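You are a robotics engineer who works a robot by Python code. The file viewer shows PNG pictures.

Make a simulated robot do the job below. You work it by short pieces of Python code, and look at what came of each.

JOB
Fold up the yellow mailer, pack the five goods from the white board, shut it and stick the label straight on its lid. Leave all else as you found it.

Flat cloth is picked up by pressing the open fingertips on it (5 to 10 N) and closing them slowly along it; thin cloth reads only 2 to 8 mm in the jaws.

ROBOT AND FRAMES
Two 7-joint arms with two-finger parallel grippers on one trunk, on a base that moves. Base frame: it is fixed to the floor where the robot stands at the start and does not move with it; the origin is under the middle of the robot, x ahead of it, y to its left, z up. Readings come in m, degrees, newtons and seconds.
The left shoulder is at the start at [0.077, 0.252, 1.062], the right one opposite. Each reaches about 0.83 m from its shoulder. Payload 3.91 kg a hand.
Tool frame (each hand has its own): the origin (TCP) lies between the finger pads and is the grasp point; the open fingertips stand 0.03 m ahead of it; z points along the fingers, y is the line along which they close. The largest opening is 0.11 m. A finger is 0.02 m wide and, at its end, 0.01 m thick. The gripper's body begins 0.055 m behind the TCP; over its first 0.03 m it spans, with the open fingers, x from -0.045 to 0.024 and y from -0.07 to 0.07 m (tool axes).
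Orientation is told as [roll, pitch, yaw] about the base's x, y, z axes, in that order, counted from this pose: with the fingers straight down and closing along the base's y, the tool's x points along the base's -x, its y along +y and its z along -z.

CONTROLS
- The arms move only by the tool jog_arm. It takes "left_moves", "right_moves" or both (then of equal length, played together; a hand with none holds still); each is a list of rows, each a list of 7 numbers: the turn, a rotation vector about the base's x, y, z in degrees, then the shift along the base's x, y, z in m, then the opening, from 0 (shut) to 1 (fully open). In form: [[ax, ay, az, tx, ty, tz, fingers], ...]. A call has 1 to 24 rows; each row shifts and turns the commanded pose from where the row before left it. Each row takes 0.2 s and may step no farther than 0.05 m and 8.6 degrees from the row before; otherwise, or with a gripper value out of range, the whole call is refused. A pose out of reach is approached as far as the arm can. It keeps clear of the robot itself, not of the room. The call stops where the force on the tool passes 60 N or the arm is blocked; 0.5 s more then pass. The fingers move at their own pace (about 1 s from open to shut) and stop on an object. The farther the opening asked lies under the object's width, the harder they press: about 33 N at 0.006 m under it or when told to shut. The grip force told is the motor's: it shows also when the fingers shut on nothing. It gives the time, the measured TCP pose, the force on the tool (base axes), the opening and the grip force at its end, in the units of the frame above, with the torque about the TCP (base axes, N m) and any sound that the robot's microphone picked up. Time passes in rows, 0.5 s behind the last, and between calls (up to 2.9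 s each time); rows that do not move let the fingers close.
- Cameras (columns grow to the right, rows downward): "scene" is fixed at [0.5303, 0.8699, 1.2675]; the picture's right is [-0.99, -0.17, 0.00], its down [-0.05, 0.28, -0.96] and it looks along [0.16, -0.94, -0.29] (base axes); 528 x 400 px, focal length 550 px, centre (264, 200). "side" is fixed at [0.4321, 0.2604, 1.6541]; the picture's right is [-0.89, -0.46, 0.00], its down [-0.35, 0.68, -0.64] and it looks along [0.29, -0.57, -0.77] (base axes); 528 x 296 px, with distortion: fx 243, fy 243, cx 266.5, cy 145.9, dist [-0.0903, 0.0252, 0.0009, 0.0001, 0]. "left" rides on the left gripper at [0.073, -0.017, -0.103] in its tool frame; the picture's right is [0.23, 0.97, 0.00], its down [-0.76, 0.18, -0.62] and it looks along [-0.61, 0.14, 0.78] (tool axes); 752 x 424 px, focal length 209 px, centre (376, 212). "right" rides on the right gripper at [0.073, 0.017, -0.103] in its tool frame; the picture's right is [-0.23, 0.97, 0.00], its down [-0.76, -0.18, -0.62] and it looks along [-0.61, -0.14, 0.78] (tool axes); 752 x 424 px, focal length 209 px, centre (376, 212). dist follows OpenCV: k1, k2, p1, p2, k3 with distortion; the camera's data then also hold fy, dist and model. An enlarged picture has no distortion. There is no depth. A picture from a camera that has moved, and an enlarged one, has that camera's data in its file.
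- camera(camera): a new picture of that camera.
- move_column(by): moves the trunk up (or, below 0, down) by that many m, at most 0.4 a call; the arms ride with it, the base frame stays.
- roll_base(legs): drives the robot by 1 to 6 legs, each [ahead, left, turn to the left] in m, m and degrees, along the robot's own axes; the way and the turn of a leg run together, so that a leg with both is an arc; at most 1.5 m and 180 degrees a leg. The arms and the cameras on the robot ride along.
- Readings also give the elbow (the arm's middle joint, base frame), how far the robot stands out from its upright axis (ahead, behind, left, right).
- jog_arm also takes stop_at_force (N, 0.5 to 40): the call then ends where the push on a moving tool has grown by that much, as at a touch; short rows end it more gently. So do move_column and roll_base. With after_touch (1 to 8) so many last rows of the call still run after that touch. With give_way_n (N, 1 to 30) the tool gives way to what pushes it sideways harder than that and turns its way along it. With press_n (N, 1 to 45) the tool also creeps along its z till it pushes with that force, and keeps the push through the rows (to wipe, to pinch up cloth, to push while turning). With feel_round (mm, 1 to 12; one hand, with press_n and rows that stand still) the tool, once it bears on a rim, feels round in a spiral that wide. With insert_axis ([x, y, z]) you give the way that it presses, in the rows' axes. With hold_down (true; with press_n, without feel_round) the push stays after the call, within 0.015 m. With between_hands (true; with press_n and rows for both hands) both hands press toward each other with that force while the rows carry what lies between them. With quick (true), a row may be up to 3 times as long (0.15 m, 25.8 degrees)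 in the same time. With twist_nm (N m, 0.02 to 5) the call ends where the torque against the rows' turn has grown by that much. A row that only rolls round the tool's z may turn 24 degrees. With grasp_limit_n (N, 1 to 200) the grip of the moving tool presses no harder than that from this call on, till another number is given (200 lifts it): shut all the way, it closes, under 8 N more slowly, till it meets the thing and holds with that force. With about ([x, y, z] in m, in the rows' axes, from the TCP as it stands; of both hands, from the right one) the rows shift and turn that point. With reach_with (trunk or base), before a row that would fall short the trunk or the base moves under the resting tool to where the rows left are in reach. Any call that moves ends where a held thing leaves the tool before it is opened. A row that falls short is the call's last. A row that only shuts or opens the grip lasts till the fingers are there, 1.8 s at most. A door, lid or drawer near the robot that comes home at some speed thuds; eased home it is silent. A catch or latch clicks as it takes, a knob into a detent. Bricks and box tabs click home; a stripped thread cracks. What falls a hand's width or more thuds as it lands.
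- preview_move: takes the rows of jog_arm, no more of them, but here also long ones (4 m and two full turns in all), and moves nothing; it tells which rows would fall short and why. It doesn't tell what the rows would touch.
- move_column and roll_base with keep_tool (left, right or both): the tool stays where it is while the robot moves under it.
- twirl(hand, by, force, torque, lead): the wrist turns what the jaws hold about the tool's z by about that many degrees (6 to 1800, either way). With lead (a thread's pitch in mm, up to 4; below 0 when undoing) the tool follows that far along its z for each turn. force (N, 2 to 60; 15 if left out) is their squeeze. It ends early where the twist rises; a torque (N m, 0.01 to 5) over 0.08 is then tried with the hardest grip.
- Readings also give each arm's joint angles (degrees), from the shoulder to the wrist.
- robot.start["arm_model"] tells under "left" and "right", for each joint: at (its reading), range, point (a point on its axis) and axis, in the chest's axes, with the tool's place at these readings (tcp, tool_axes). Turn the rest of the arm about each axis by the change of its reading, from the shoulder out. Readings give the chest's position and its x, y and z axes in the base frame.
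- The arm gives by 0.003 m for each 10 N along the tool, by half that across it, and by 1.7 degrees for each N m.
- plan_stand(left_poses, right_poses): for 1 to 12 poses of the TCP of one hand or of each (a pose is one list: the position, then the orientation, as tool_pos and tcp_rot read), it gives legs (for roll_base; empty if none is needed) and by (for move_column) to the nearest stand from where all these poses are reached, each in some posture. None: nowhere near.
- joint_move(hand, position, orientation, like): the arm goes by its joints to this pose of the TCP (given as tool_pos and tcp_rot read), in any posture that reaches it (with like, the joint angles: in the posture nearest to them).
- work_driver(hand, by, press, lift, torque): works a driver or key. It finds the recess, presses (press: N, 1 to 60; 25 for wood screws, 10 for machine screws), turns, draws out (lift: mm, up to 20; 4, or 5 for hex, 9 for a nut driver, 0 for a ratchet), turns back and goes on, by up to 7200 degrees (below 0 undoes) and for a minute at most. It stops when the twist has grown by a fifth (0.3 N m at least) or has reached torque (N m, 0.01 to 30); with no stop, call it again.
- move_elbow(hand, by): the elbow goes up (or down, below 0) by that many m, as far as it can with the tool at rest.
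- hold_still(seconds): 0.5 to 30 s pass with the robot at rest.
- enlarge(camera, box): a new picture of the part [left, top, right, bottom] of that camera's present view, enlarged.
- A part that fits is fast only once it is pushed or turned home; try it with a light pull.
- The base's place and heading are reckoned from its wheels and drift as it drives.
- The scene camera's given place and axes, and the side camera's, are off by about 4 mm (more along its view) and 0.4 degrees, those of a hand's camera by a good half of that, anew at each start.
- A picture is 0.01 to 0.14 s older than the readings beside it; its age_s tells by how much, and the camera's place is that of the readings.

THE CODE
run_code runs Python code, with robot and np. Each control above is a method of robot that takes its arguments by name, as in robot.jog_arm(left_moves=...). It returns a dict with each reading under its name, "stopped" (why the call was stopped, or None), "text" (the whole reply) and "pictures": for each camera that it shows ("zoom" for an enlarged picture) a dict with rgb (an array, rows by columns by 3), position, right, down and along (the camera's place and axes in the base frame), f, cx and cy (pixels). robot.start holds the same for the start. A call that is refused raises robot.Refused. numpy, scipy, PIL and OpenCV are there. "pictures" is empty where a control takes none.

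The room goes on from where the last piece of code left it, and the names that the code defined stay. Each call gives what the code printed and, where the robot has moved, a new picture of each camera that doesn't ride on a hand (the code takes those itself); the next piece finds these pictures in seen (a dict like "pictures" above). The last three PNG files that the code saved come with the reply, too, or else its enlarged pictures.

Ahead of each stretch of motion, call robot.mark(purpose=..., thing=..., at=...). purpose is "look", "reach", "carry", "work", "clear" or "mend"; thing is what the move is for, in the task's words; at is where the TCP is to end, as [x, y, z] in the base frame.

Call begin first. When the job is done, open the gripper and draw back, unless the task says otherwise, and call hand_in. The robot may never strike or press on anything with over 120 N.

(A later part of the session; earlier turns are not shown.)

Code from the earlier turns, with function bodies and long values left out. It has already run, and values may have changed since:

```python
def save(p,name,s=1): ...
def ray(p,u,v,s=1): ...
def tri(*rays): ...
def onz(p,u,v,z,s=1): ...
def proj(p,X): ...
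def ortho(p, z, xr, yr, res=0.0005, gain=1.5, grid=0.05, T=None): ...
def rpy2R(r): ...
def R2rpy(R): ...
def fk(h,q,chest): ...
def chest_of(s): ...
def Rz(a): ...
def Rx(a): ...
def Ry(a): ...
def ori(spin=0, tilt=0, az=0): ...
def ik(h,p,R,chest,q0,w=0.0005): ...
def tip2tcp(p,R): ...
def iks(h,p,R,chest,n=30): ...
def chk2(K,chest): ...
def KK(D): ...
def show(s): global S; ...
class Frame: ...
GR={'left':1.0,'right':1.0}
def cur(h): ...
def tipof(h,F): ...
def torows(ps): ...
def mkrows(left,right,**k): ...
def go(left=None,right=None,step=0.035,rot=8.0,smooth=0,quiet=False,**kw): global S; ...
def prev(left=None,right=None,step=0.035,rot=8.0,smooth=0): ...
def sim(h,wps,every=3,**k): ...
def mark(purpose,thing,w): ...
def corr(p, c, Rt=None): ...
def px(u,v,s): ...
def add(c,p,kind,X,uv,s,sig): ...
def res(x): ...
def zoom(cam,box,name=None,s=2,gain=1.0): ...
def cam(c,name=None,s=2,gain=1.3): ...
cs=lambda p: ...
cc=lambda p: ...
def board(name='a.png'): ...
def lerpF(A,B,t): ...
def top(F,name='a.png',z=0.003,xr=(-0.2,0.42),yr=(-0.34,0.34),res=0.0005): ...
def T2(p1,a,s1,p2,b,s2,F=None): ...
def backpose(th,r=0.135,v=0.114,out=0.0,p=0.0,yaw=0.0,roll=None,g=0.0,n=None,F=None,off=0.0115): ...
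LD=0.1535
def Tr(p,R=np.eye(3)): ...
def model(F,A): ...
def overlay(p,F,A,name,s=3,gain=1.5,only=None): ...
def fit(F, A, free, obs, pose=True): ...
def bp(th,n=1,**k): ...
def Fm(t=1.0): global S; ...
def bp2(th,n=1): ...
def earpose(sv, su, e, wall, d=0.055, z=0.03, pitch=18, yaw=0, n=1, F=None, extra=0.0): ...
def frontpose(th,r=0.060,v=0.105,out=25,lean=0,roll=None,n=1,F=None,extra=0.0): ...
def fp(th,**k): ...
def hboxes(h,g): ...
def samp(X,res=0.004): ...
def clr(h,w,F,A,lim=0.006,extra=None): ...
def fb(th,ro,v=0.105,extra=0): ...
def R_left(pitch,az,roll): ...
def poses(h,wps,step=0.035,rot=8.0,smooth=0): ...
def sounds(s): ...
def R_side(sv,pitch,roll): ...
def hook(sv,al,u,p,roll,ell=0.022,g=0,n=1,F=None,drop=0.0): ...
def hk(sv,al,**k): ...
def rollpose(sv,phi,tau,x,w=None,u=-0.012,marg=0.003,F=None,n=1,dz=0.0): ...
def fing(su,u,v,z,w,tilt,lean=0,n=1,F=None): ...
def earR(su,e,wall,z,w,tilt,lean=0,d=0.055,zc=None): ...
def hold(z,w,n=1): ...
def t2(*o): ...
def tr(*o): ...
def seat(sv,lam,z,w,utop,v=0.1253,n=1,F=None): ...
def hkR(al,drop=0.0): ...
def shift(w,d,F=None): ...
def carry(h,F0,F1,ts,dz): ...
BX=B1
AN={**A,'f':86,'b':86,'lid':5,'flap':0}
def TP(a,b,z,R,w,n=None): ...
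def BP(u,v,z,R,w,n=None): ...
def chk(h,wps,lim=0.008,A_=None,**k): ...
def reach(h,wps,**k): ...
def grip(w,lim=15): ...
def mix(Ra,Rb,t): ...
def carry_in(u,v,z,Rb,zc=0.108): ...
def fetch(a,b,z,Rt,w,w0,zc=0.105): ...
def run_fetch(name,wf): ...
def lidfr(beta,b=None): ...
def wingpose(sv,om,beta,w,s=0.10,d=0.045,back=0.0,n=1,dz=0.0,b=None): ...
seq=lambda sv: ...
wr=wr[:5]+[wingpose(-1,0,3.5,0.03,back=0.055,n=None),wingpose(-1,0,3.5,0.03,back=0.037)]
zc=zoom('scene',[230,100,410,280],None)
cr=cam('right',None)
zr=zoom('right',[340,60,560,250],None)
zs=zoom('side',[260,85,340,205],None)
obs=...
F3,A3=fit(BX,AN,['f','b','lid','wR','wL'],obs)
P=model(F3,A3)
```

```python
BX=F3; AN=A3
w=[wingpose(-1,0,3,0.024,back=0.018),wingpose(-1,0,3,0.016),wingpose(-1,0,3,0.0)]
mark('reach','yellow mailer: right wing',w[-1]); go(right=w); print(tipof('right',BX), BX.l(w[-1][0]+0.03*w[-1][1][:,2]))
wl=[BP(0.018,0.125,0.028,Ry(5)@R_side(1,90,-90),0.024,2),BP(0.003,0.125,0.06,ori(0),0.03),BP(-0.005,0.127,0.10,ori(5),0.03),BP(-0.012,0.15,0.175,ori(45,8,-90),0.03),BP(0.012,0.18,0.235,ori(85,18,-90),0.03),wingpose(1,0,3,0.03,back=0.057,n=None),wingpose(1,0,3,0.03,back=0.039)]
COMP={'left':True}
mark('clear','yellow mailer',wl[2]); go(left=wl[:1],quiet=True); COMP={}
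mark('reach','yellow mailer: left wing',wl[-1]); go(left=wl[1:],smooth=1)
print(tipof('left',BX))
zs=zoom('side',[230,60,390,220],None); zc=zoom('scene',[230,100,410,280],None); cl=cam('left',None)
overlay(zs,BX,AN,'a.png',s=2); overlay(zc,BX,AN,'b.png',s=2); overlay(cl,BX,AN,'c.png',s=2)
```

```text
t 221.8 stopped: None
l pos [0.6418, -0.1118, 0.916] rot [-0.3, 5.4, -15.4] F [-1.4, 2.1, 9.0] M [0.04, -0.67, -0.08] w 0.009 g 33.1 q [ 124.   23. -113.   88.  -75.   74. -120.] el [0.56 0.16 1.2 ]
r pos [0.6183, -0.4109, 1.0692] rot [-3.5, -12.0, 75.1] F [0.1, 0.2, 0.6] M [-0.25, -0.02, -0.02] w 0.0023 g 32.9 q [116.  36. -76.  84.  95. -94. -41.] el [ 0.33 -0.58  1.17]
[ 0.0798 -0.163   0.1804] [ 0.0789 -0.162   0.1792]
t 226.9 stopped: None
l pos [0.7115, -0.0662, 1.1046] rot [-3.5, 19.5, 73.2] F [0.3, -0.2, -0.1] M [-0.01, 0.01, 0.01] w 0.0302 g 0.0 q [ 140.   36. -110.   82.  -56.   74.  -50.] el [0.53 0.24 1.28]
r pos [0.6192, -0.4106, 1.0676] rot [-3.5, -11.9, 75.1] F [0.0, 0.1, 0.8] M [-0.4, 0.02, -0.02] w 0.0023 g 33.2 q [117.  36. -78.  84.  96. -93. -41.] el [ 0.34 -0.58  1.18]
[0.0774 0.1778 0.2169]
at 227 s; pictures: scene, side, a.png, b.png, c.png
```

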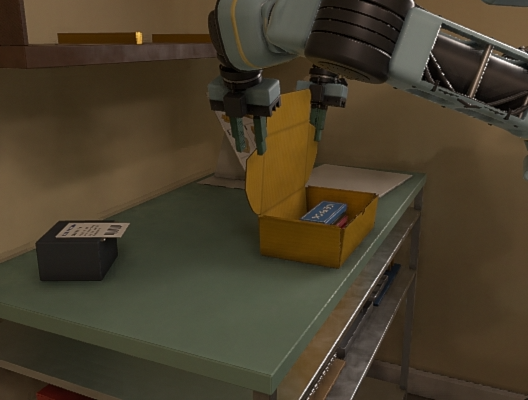

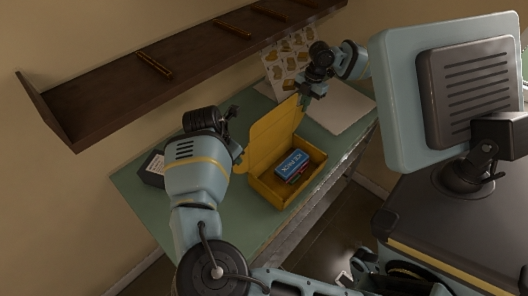

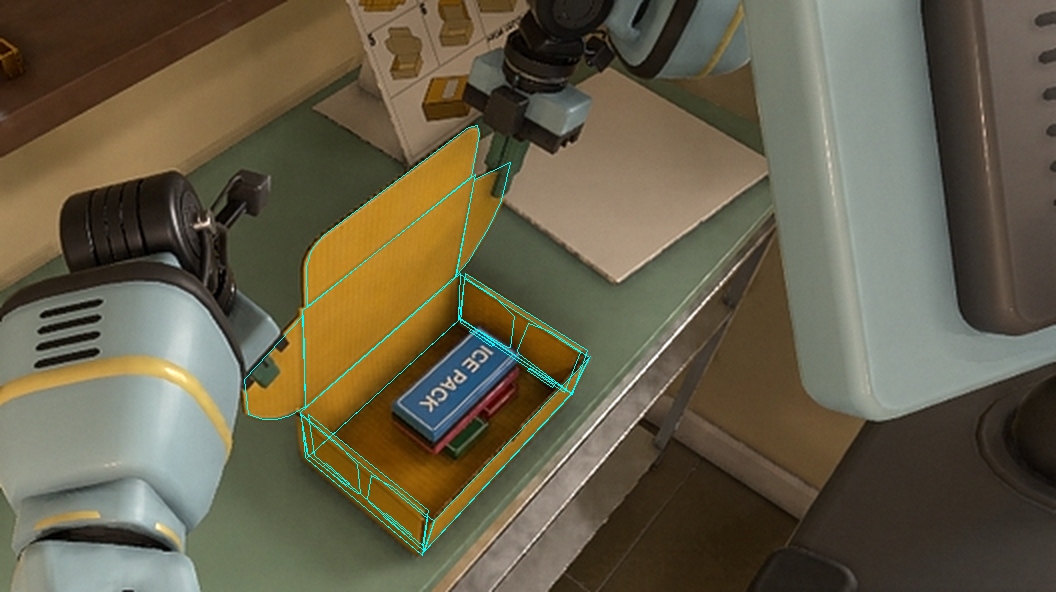

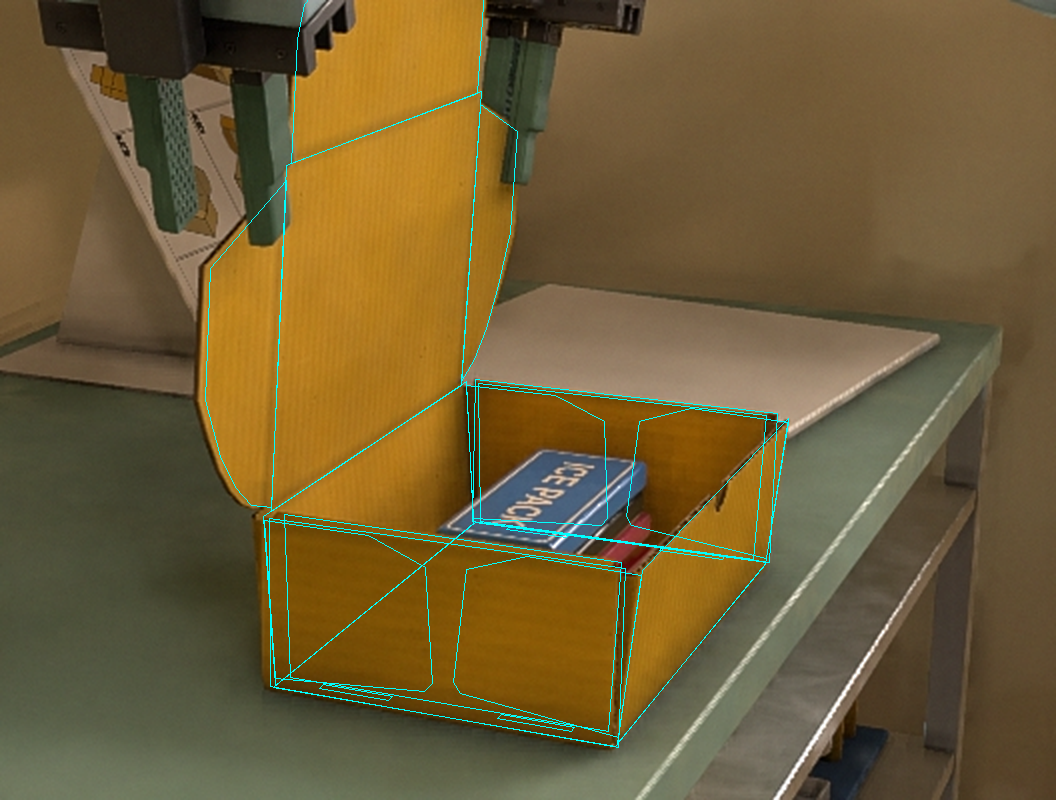

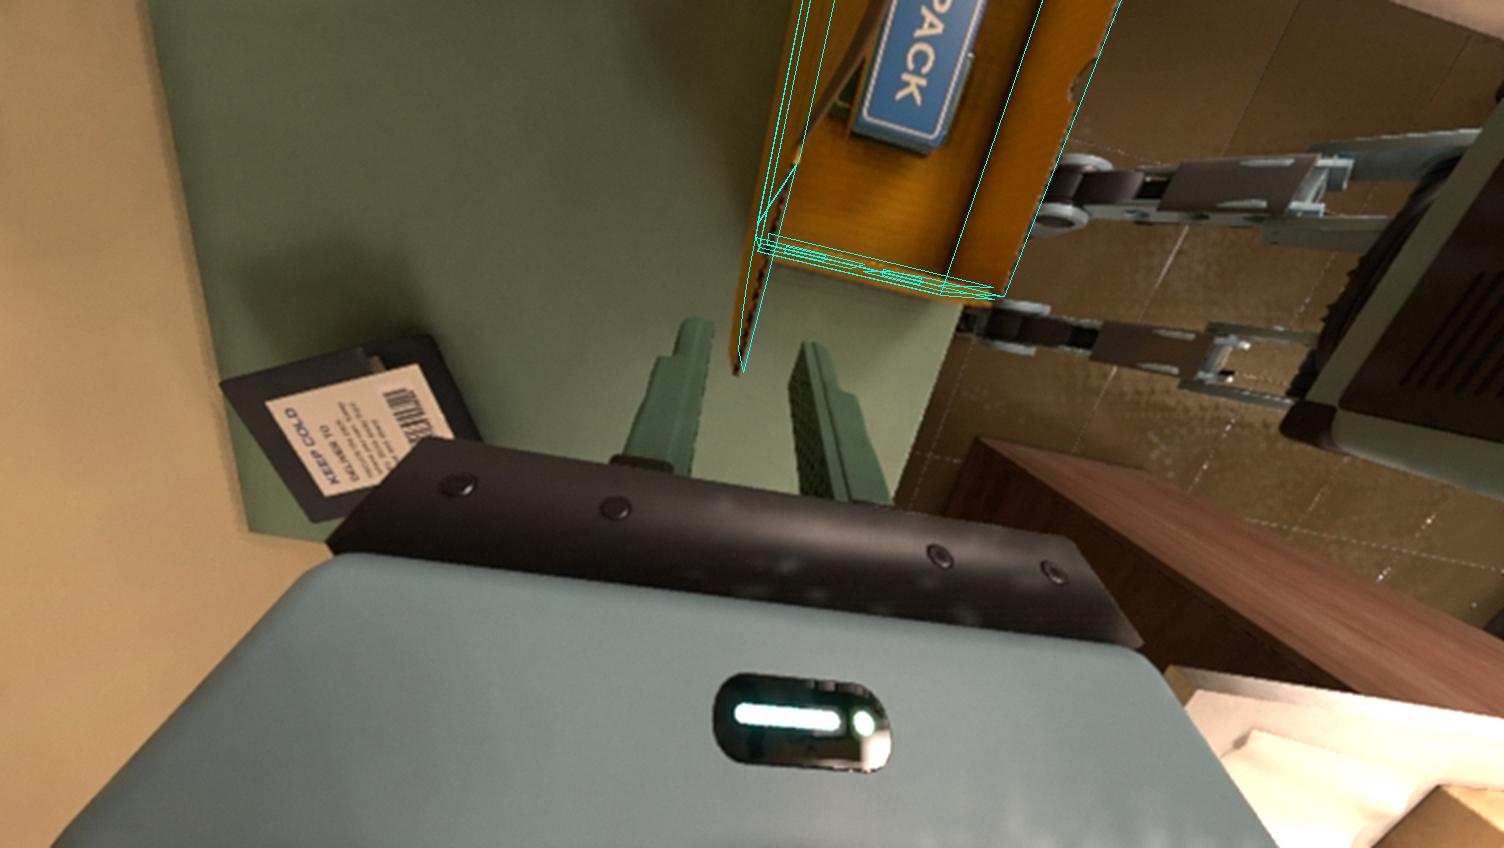

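```python
BX=Frame(BX.o+BX.M@np.array([0.0012,0,0]),BX.yaw-0.3)
w=[wingpose(1,0,3,0.024,back=0.019),wingpose(1,0,3,0.016),wingpose(1,0,3,0.0)]
mark('reach','yellow mailer: left wing',w[-1]); go(left=w); print(tipof('left',BX), BX.l(w[-1][0]+0.03*w[-1][1][:,2]),tipof('right',BX))
OM=[4,11,19,27,35,43,51,59,67,75,83,90,95]
wl=[wingpose(1,o,3,0) for o in OM]; wr=[wingpose(-1,o,3,0) for o in OM]
for o,a,b in list(zip(OM,wl,wr))[::3]:
    A_={**AN,'wL':o,'wR':o}; f=lambda s:', '.join(x for x in s.split(', ') if not ('/w' in x and x[:3] in ('tip','roo')))
    print(o,f(clr('left',a,BX,A_,0.008)),'|',f(clr('right',b,BX,A_,0.008)))
prev(left=wl,right=wr)
mark('work','yellow mailer: wings',wr[-1]); go(left=wl,right=wr)
A={**AN,'wL':95,'wR':95}
zs=zoom('side',[230,60,390,220],None); zc=zoom('scene',[230,100,410,280],None); cr=cam('right',None); cl=cam('left',None)
overlay(cl,BX,A,'a.png',s=2); overlay(zc,BX,A,'b.png',s=2); overlay(cr,BX,A,'c.png',s=2)
```

```text
t 228.6 stopped: None
l pos [0.7106, -0.0835, 1.0681] rot [-3.4, 20.3, 73.5] F [1.3, 0.7, 0.2] M [-0.1, -0.15, 0.04] w 0.0021 g 32.4 q [ 138.   34. -112.   84.  -57.   68.  -49.] el [0.54 0.23 1.26]
r pos [0.6192, -0.4105, 1.0676] rot [-3.3, -12.0, 75.2] F [0.5, 0.3, -0.5] M [-0.04, -0.06, -0.01] w 0.0023 g 32.9 q [117.  36. -77.  84.  96. -93. -41.] el [ 0.33 -0.58  1.18]
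[0.0791 0.1609 0.1805] [0.0789 0.162  0.1792] [ 0.08   -0.1619  0.1788]
4  | 
27  | 
51  | 
75  | 
95  | 
rows 13 every row is in reach
t 231.7 stopped: None
l pos [0.6408, -0.1257, 1.0651] rot [0.3, 23.5, 169.4] F [1.1, 2.4, 5.2] M [-0.03, -0.16, 0.07] w 0.0021 g 33.3 q [ 150.   23. -119.  107.  -86.   65.   85.] el [0.52 0.18 1.33]
r pos [0.5824, -0.3424, 1.0646] rot [0.4, -15.4, -21.0] F [-1.6, -0.2, 0.1] M [-0.1, -0.02, 0.06] w 0.0023 g 32.9 q [119.  32. -81. 104.  82. -96.  76.] el [ 0.35 -0.56  1.19]
at 232 s; pictures: scene, side, a.png, b.png, c.png
```

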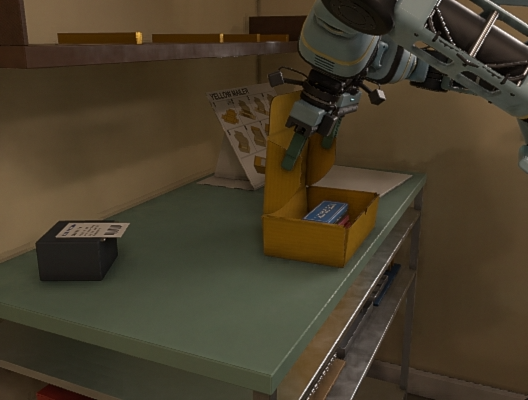

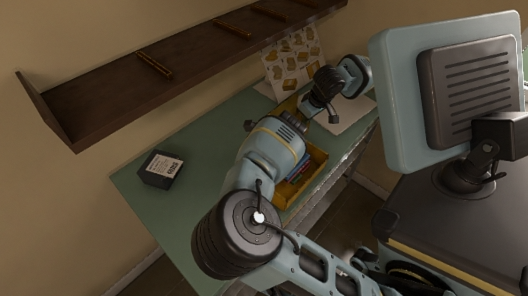

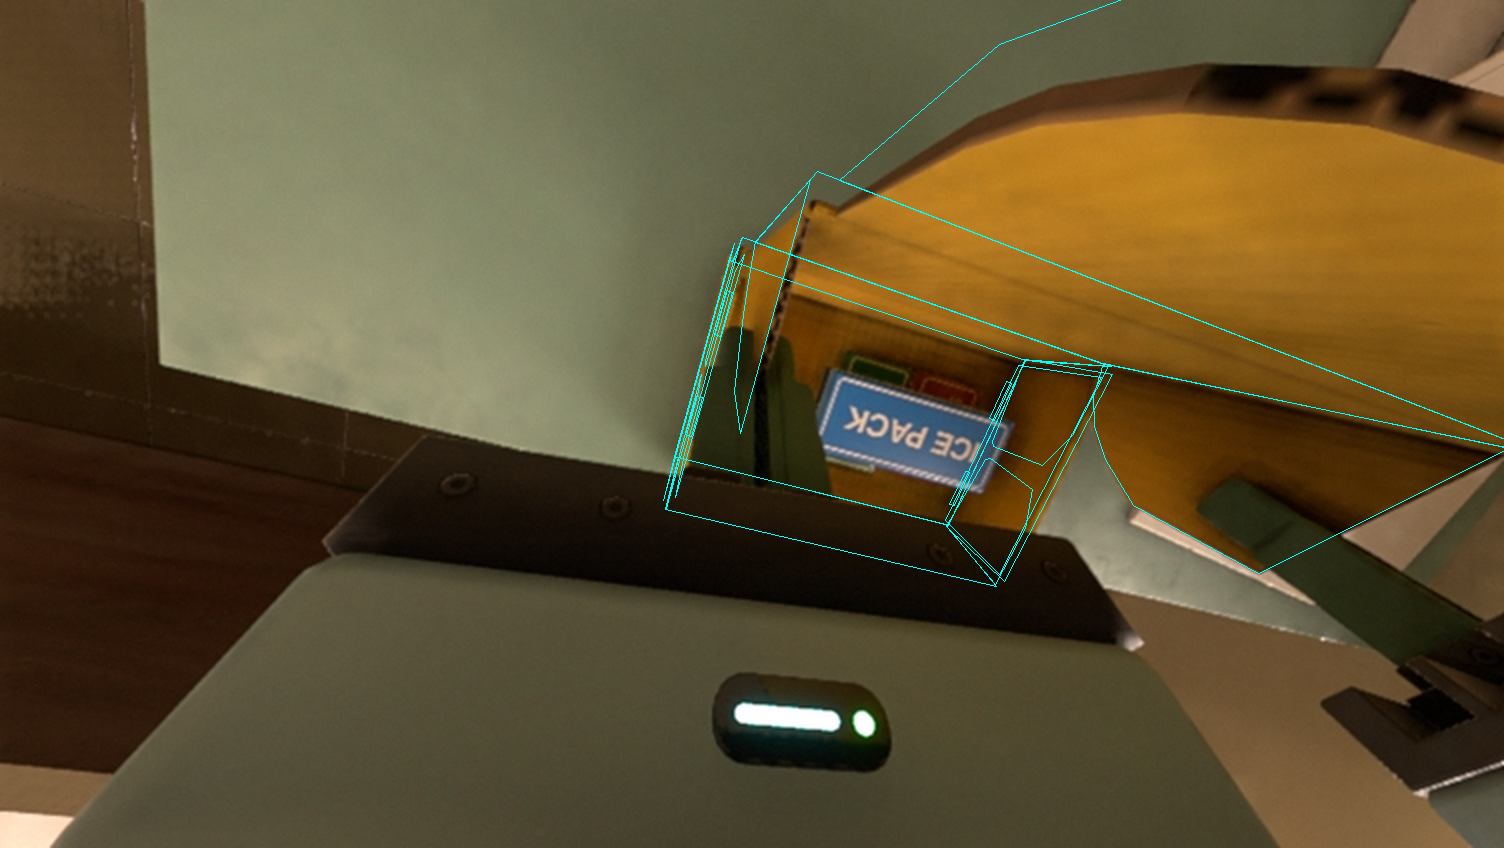

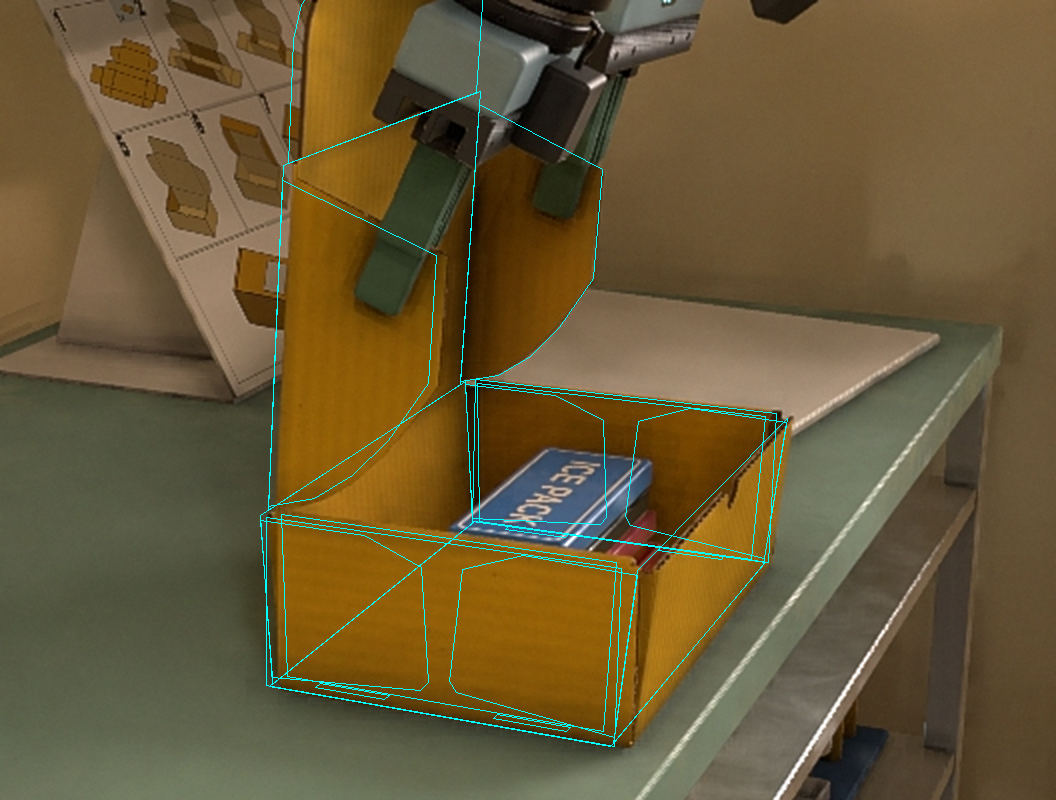

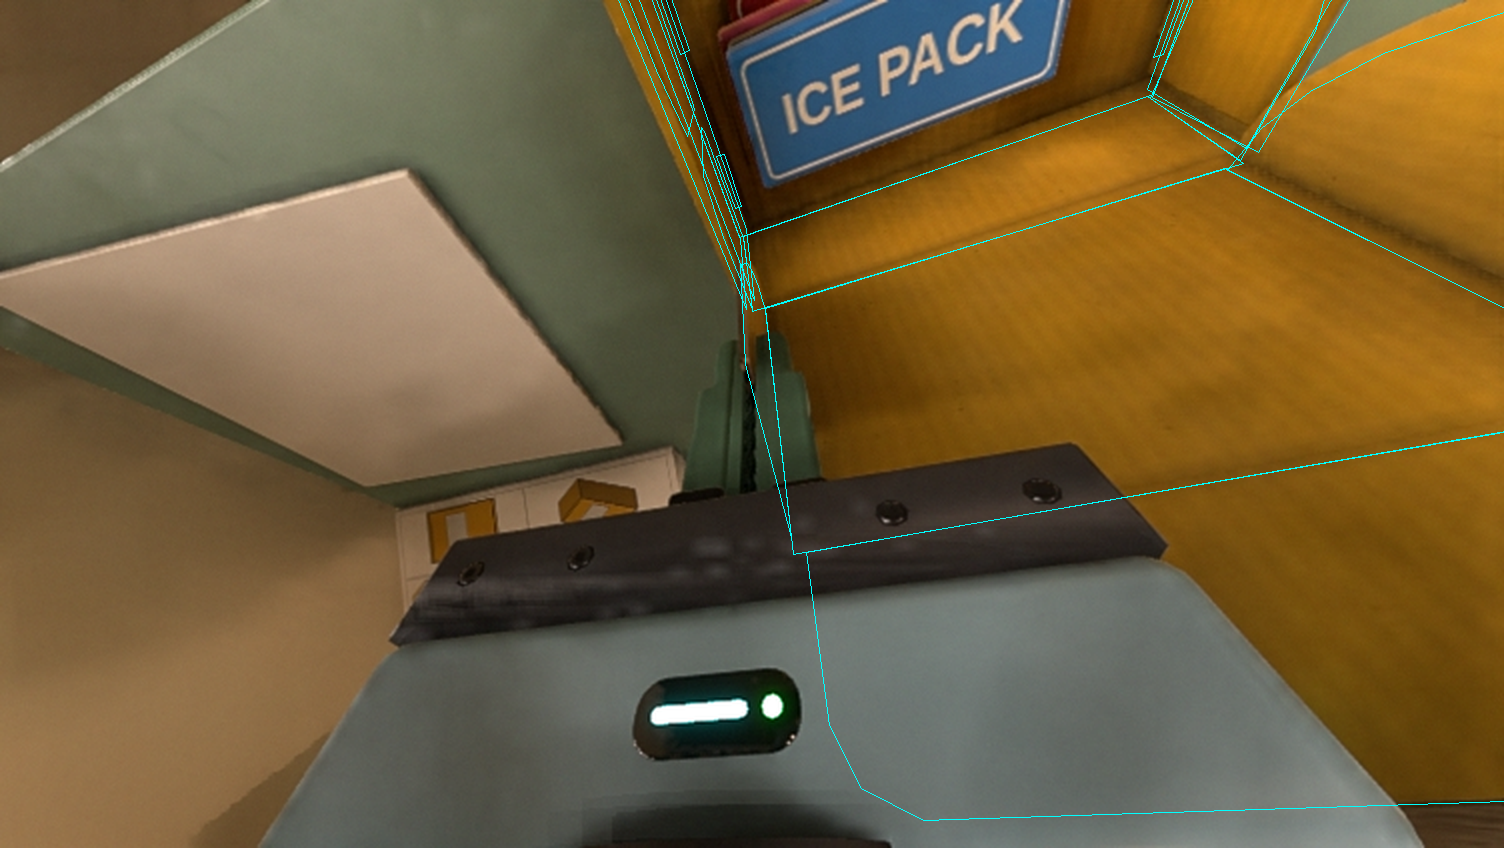

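```python
obs=[(zc,2,'oL',0,(277,689)),(zc,2,'oL',3,(630,748)),(zc,2,'f',2,(792,419)),(zc,2,'f',3,(771,563)),(zc,2,'f',1,(654,573)),(zc,2,'b',1,(270,514)),(zc,2,'wL',5,(444,252)),(zc,2,'wL',4,(438,380)),(zc,2,'wL',6,(295,178)),(zc,2,'wR',5,(602,169)),(zc,2,'wR',4,(594,279)),(zc,2,'b',2,(466,381)),
(cl,2,'wL',6,(808,217)),(cl,2,'wR',4,(1135,508)),(cl,2,'wR',5,(1260,573)),(cr,2,'wR',5,(745,362)),(cr,2,'b',0,(1150,92))]
F3,A3=fit(BX,A,['f','b','lid','wR','wL'],obs); print(BX.l(F3.o),F3.yaw-BX.yaw)
overlay(cl,F3,A3,'a.png',s=2); overlay(zc,F3,A3,'b.png',s=2)
print(tipof('left',F3),tipof('right',F3))
z=zoom('scene',[255,190,315,230],'c.png',gain=2.2)
```

```text
res mm [-0.2 -1.1 -1.5 -1.2  0.3 -0.9 -2.7 -0.5  0.2 -1.2  0.4  1.   1.6  1.5  0.6  1.3 -0.8  1.2  0.9  0.4  0.3 -0.4  0.6 -0.1  0.3 -3.8 -0.9 -0.9 -0.3  1.1 -0.5
  0.5 -1.6 -2.8]
pose [ 0.6267 -0.0639  0.    ] 0.65 {'f': 83.2, 'b': 86.1, 'lid': 6.7, 'wR': 96.3, 'wL': 94.8}
[-0.0021 -0.0024  0.    ] 0.940677726386209
[0.0377 0.1145 0.1781] [ 0.0327 -0.1113  0.1762]
at 232 s; pictures: a.png, b.png, c.png
```

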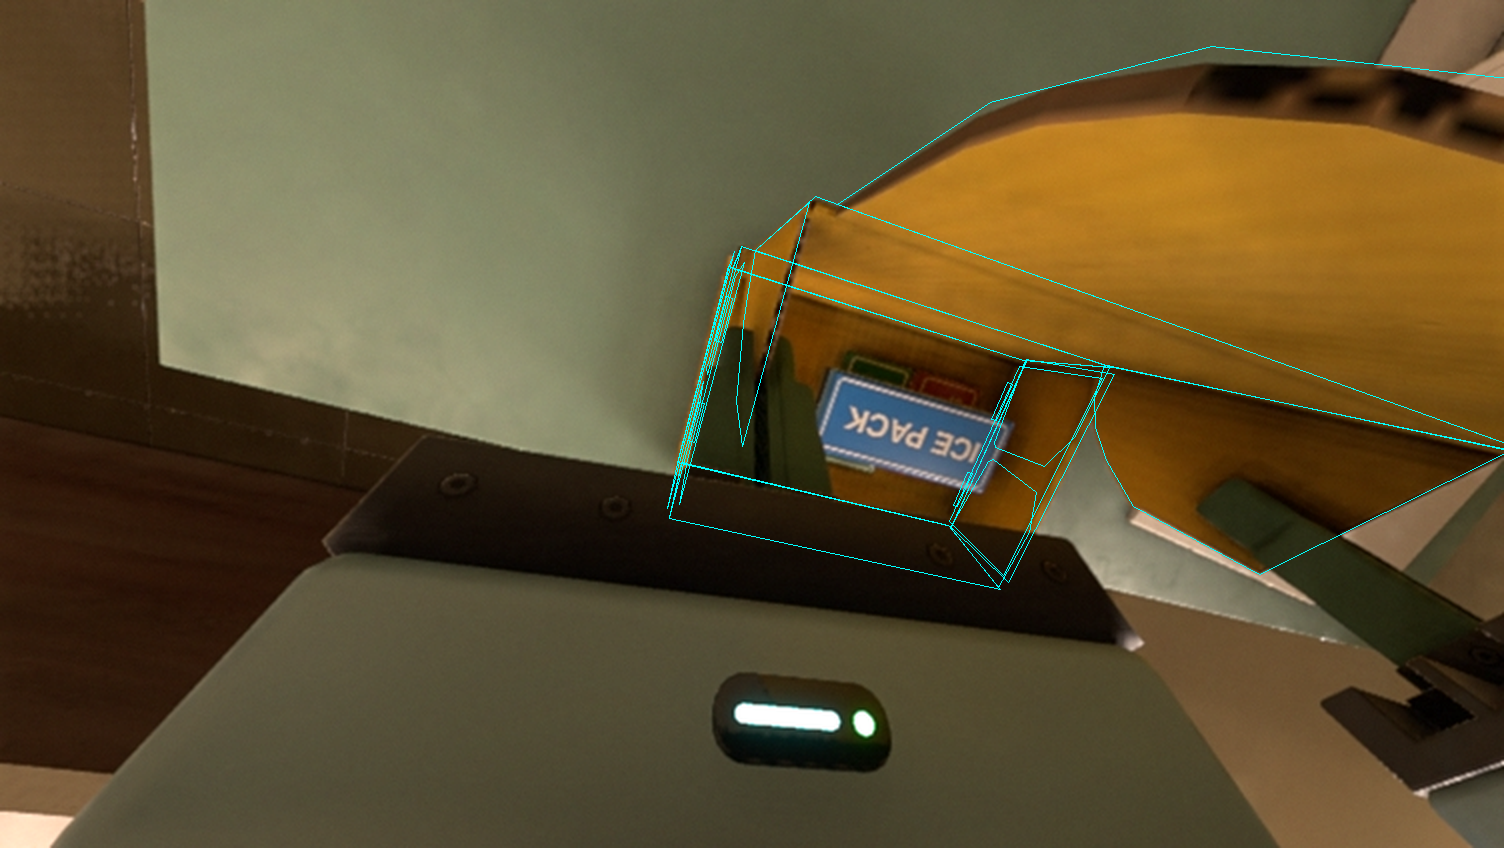

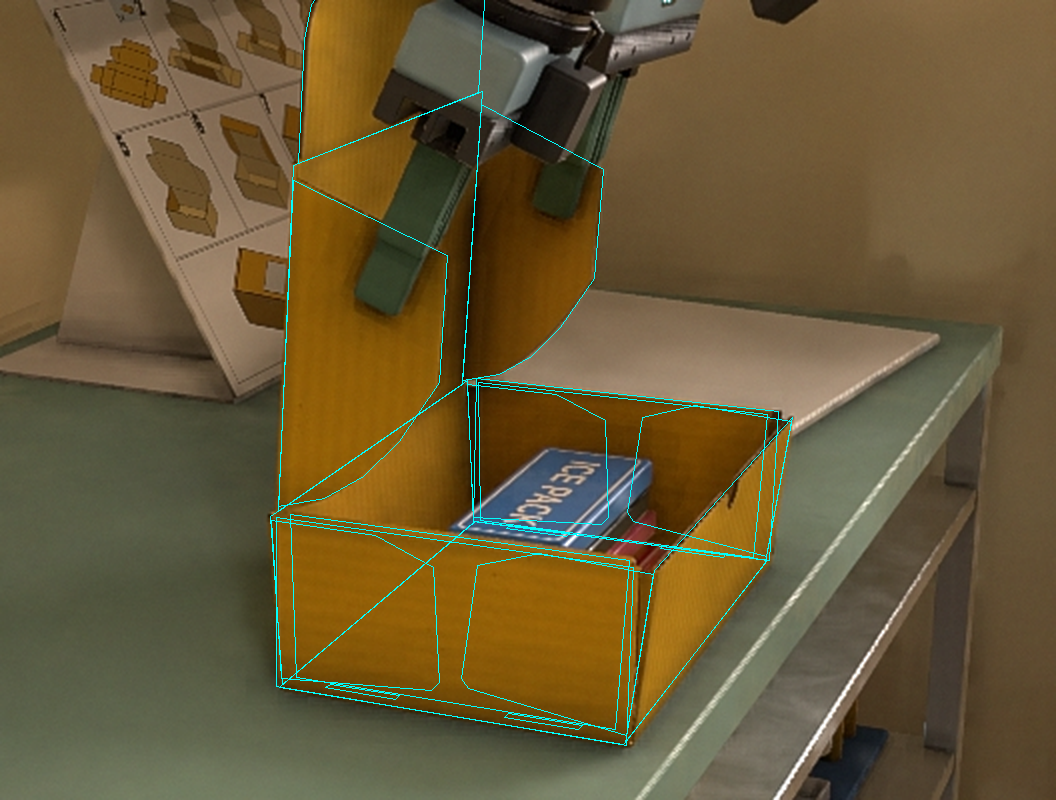

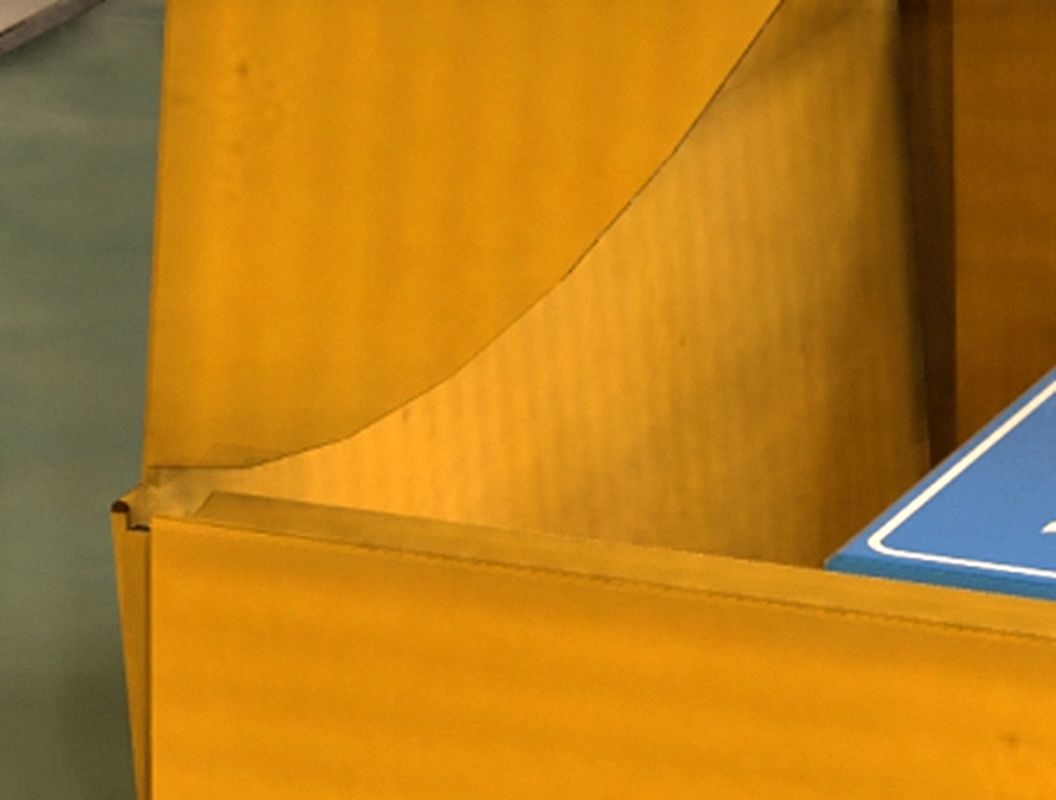

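```python
BX=F3; AN=A3
def about_lid(h,ang,g=None):
    p,R=cur(h); c=BX.w(lidfr(0)[0]); Q=BX.M@Ry(-ang)@BX.M.T
    return (c+Q@(p-c),Q@R,GR[h] if g is None else g,1)
DB=[2,6,11,16,21,26,31,36,41,45]
wl=[about_lid('left',a) for a in DB]; wr=[about_lid('right',a) for a in DB]
prev(left=wl,right=wr); reach('left',wl); reach('right',wr)
mark('work','yellow mailer: lid',wr[-1]); go(left=wl,right=wr)
A={**AN,'lid':AN['lid']+45}
zs=zoom('side',[230,90,390,230],None); zc=zoom('scene',[240,120,420,280],None); cr=cam('right',None); cl=cam('left',None)
overlay(cl,BX,A,'a.png',s=2); overlay(zc,BX,A,'b.png',s=2); overlay(cr,BX,A,'c.png',s=2)
```

```text
rows 10 every row is in reach
n 11 err 0.0 qmin [ 138.   10. -134.  107. -153.   63.   85.] qmax [ 152.   23. -119.  137.  -86.   98.  147.] elbow b 0.24 0.31
n 11 err 0.0 qmin [ 108.   32. -103.  104.   16. -101.   76.] qmax [119.  38. -81. 141.  82. -93. 109.] elbow b -0.48 -0.45
t 234.2 stopped: None
l pos [0.5705, -0.1064, 0.9863] rot [8.4, 68.4, 175.7] F [1.7, 1.7, 6.8] M [0.12, -0.19, 0.21] w 0.0018 g 33.1 q [ 135.   12. -132.  137. -156.  100.  143.] el [0.55 0.11 1.26]
r pos [0.5132, -0.3238, 0.986] rot [9.3, -60.3, -26.9] F [-2.1, -2.9, 0.5] M [-0.03, -0.32, -0.11] w 0.0023 g 33.3 q [ 109.   36. -104.  140.   16. -101.  110.] el [ 0.33 -0.58  1.13]
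at 234 s; pictures: scene, side, a.png, b.png, c.png
```

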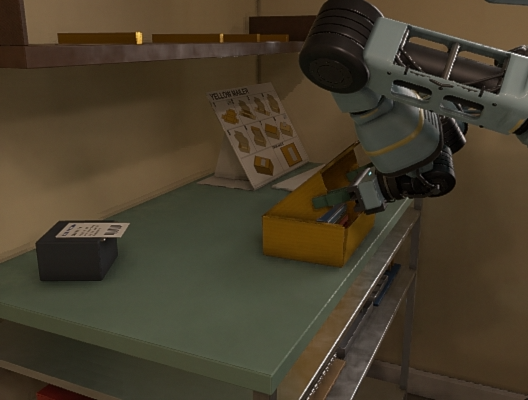

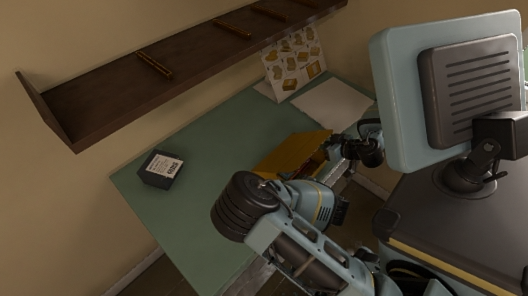

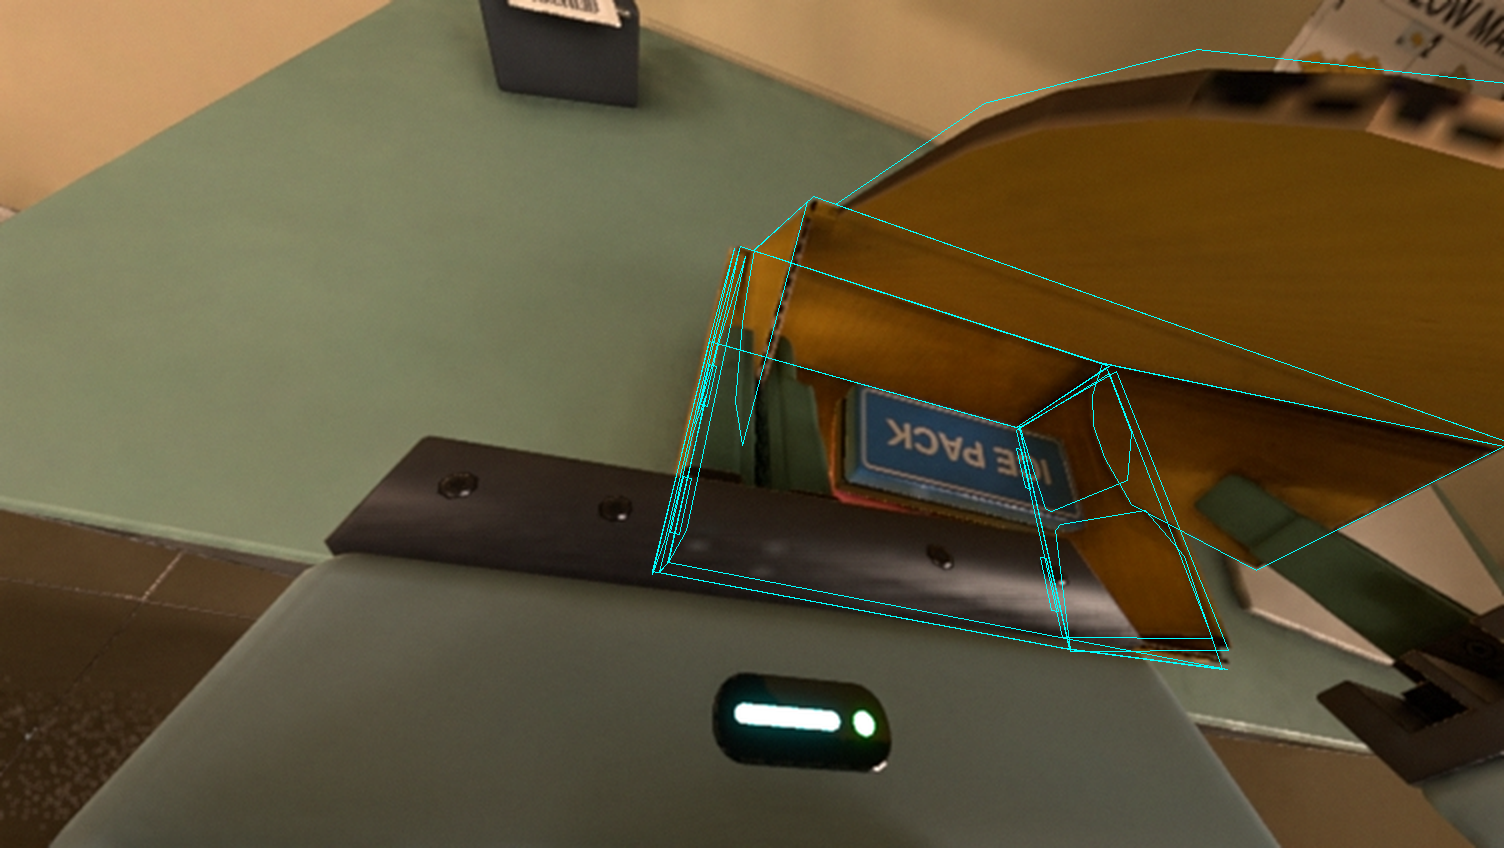

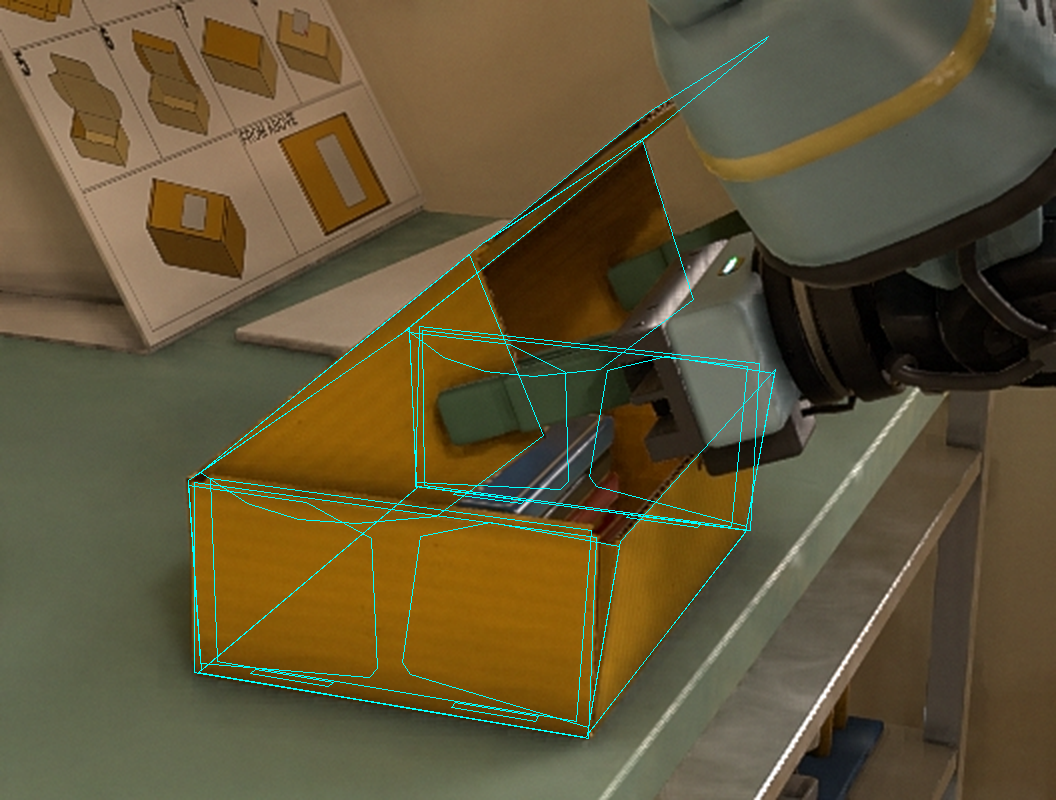

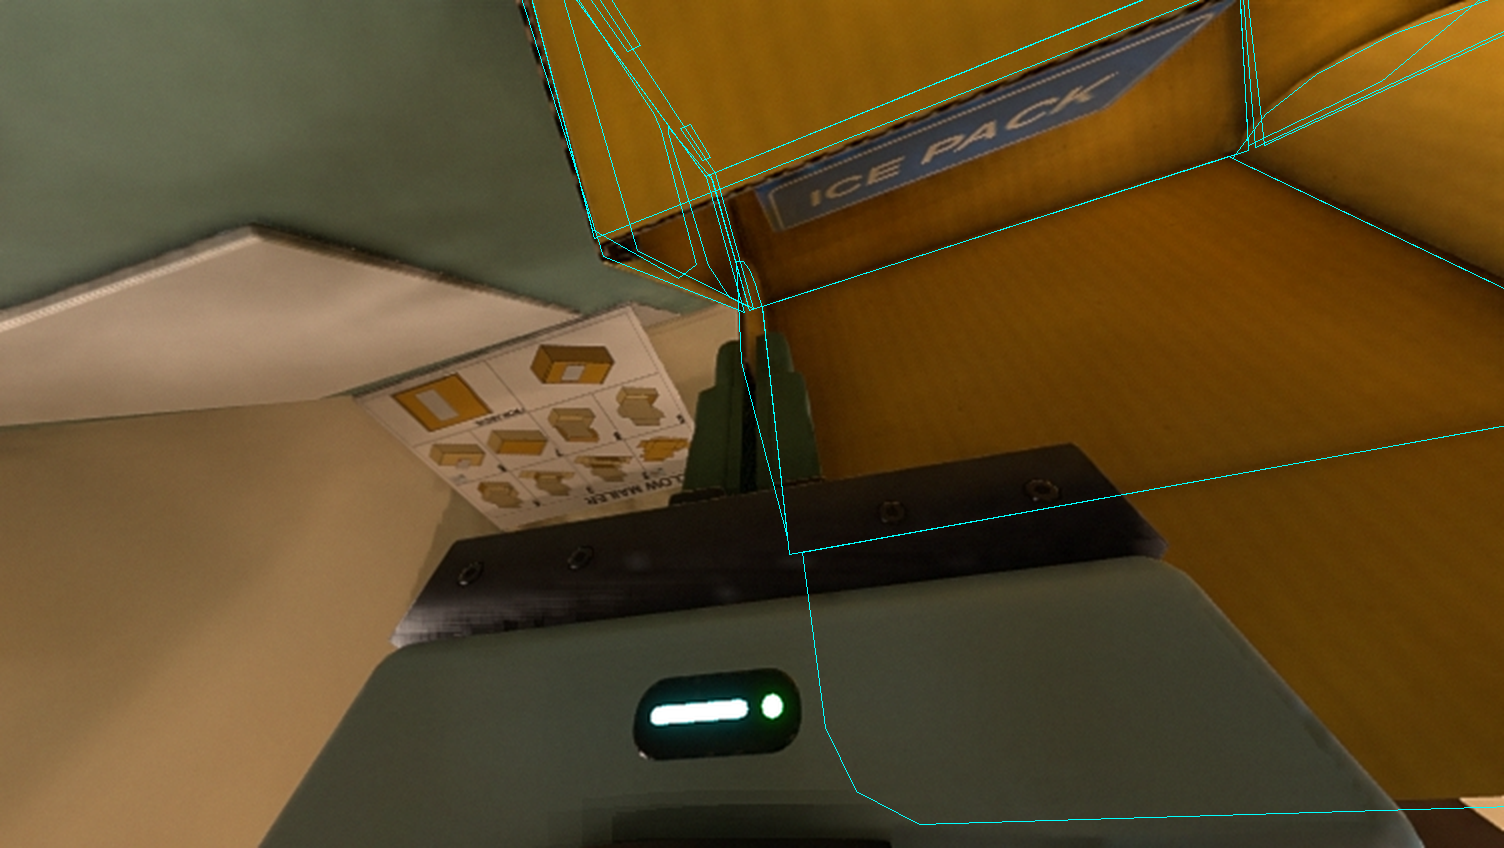

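```python
AN={**A,'wL':89,'wR':89,'flap':2}
am=robot.start['arm_model']
for h in ('left','right'): print(h,[j['range'] for j in am[h]['joints']] if 'joints' in am[h] else am[h].keys() if isinstance(am[h],dict) else [j.get('range') for j in am[h]])
hh,L,N=lidfr(48)
def flappose(beta,psi,e,w=0.04,v=0.0,n=1,gap=0.0):
    h,L,N=lidfr(beta); t=np.radians(beta+psi); D=np.array([-np.sin(t),0,np.cos(t)]); no=np.array([np.cos(t),0,np.sin(t)])
    C=h+LD*L+e*D+(0.0015+gap)*no
    return BP(C[0]+(0.01 if beta+psi<90 else -0.01),v,C[2],ori(0),w,n)
pl,Rl=cur('left'); tl=tipof('left',BX); Rl=BX.M.T@Rl; pr,Rr=cur('right'); tr_=tipof('right',BX); Rr=BX.M.T@Rr
RL2=ori(180); RR2=ori(0)
wl=[BP(*tl,Rl,0.02,1),BP(*(tl+0.022*L+[0,0.003,0]),Ry(3)@Rl,0.02,1),BP(*(tl+0.043*L+[0,0.006,0]),Ry(8)@Rl,0.02,1),BP(*(tl+0.048*L+[0,0.04,0]),Ry(14)@Rl,0.02,1),BP(*(tl+0.048*L+[0.012,0.075,0.0]),Ry(21)@Rl,0.02,1),
    BP(0.03,0.205,0.135,mix(Rl,RL2,0.8),0.03),BP(0.095,0.16,0.125,RL2,0.05),BP(0.112,0.06,0.11,RL2,0.08),BP(0.108,0.0,0.085,RL2,0.09),BP(0.104,0.0,0.05,RL2,0.09),BP(0.098,0.0,0.045,RL2,0.09)]
wr=[BP(*tr_,Rr,0.02,1),BP(*(tr_+0.022*L+[0,-0.003,0]),Ry(2)@Rr,0.02,1),BP(*(tr_+0.043*L+[0,-0.006,0]),Ry(4)@Rr,0.02,1),BP(*(tr_+0.048*L+[0,-0.04,0]),Ry(9)@Rr,0.02,1),BP(*(tr_+0.05*L+[0.005,-0.078,0.005]),Ry(16)@Rr,0.02,1),
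    BP(-0.05,-0.195,0.215,mix(Rr,RR2,0.7),0.03),BP(-0.06,-0.14,0.255,RR2,0.04),BP(-0.068,-0.04,0.255,RR2,0.04),flappose(48,2,0.068,gap=0.012,n=None)]
print('L');chk('left',wl,smooth=1); reach('left',wl,smooth=1); print('R'); chk('right',wr,smooth=1); reach('right',wr,smooth=1); prev(left=wl,right=wr)
```

```text
left dict_keys(['at', 'range', 'point', 'axis', 'slides', 'tcp', 'tool_axes'])
right dict_keys(['at', 'range', 'point', 'axis', 'slides', 'tcp', 'tool_axes'])
L
   0 [-0.019  0.115  0.116] tip+/wL 0, root+/wL 1, tip-/wL -5, root-/wL -5
   1 [-0.023  0.116  0.12 ] tip-/wL 5, root-/wL 5
   2 [-0.035  0.118  0.131] tip+/wL 7, tip-/wL 8
   3 [-0.048  0.129  0.142] tip+/wL 4
   20 [0.103 0.    0.053] tip+/b 8, root+/b 7, tip-/b 8, root-/b 7, tip+/lid 8, root+/lid 7, tip-/lid 8, root-/lid 7
   21 [0.098 0.    0.045] tip+/b 3, root+/b 2, tip-/b 3, root-/b 2, root+/lid 2, root-/lid 2
n 22 err 0.0109 qmin [ 122.   -5. -132.   48. -156.   62.   48.] qmax [ 151.   40. -114.  144.  -65.  101.  144.] elbow b 0.15 0.4
R
   0 [-0.021 -0.111  0.112] tip+/wR 4, root+/wR 5, tip-/wR -5, root-/wR -7
   1 [-0.025 -0.112  0.116] tip-/wR 1, root-/wR 1
   2 [-0.037 -0.114  0.126] tip-/wR 3
   3 [-0.049 -0.125  0.138] tip+/wR 4
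n 18 err 0.0207 qmin [ 109.   16. -105.   97.   15. -103.   71.] qmax [139.  56. -90. 144. 114. -83. 112.] elbow b -0.56 -0.36
rows 21 left hand would fall short: row 4, 18 (row 4: joint 4 at its end (1 is at the shoulder); short by 0.035 m and 6.0 degrees; another posture of the arm reaches the last pose; with reach_with the robot looks for a place from which the rows are in reach)
right hand would fall short: row 3, 4, 17 (row 3: joint 4 at its end (1 is at the shoulder); short by 0.021 m and 2.0 degrees; another posture of the arm reaches the last pose; with reach_with the robot looks for a place from which the rows are in reach)
at 234 s; pictures: scene, side
```

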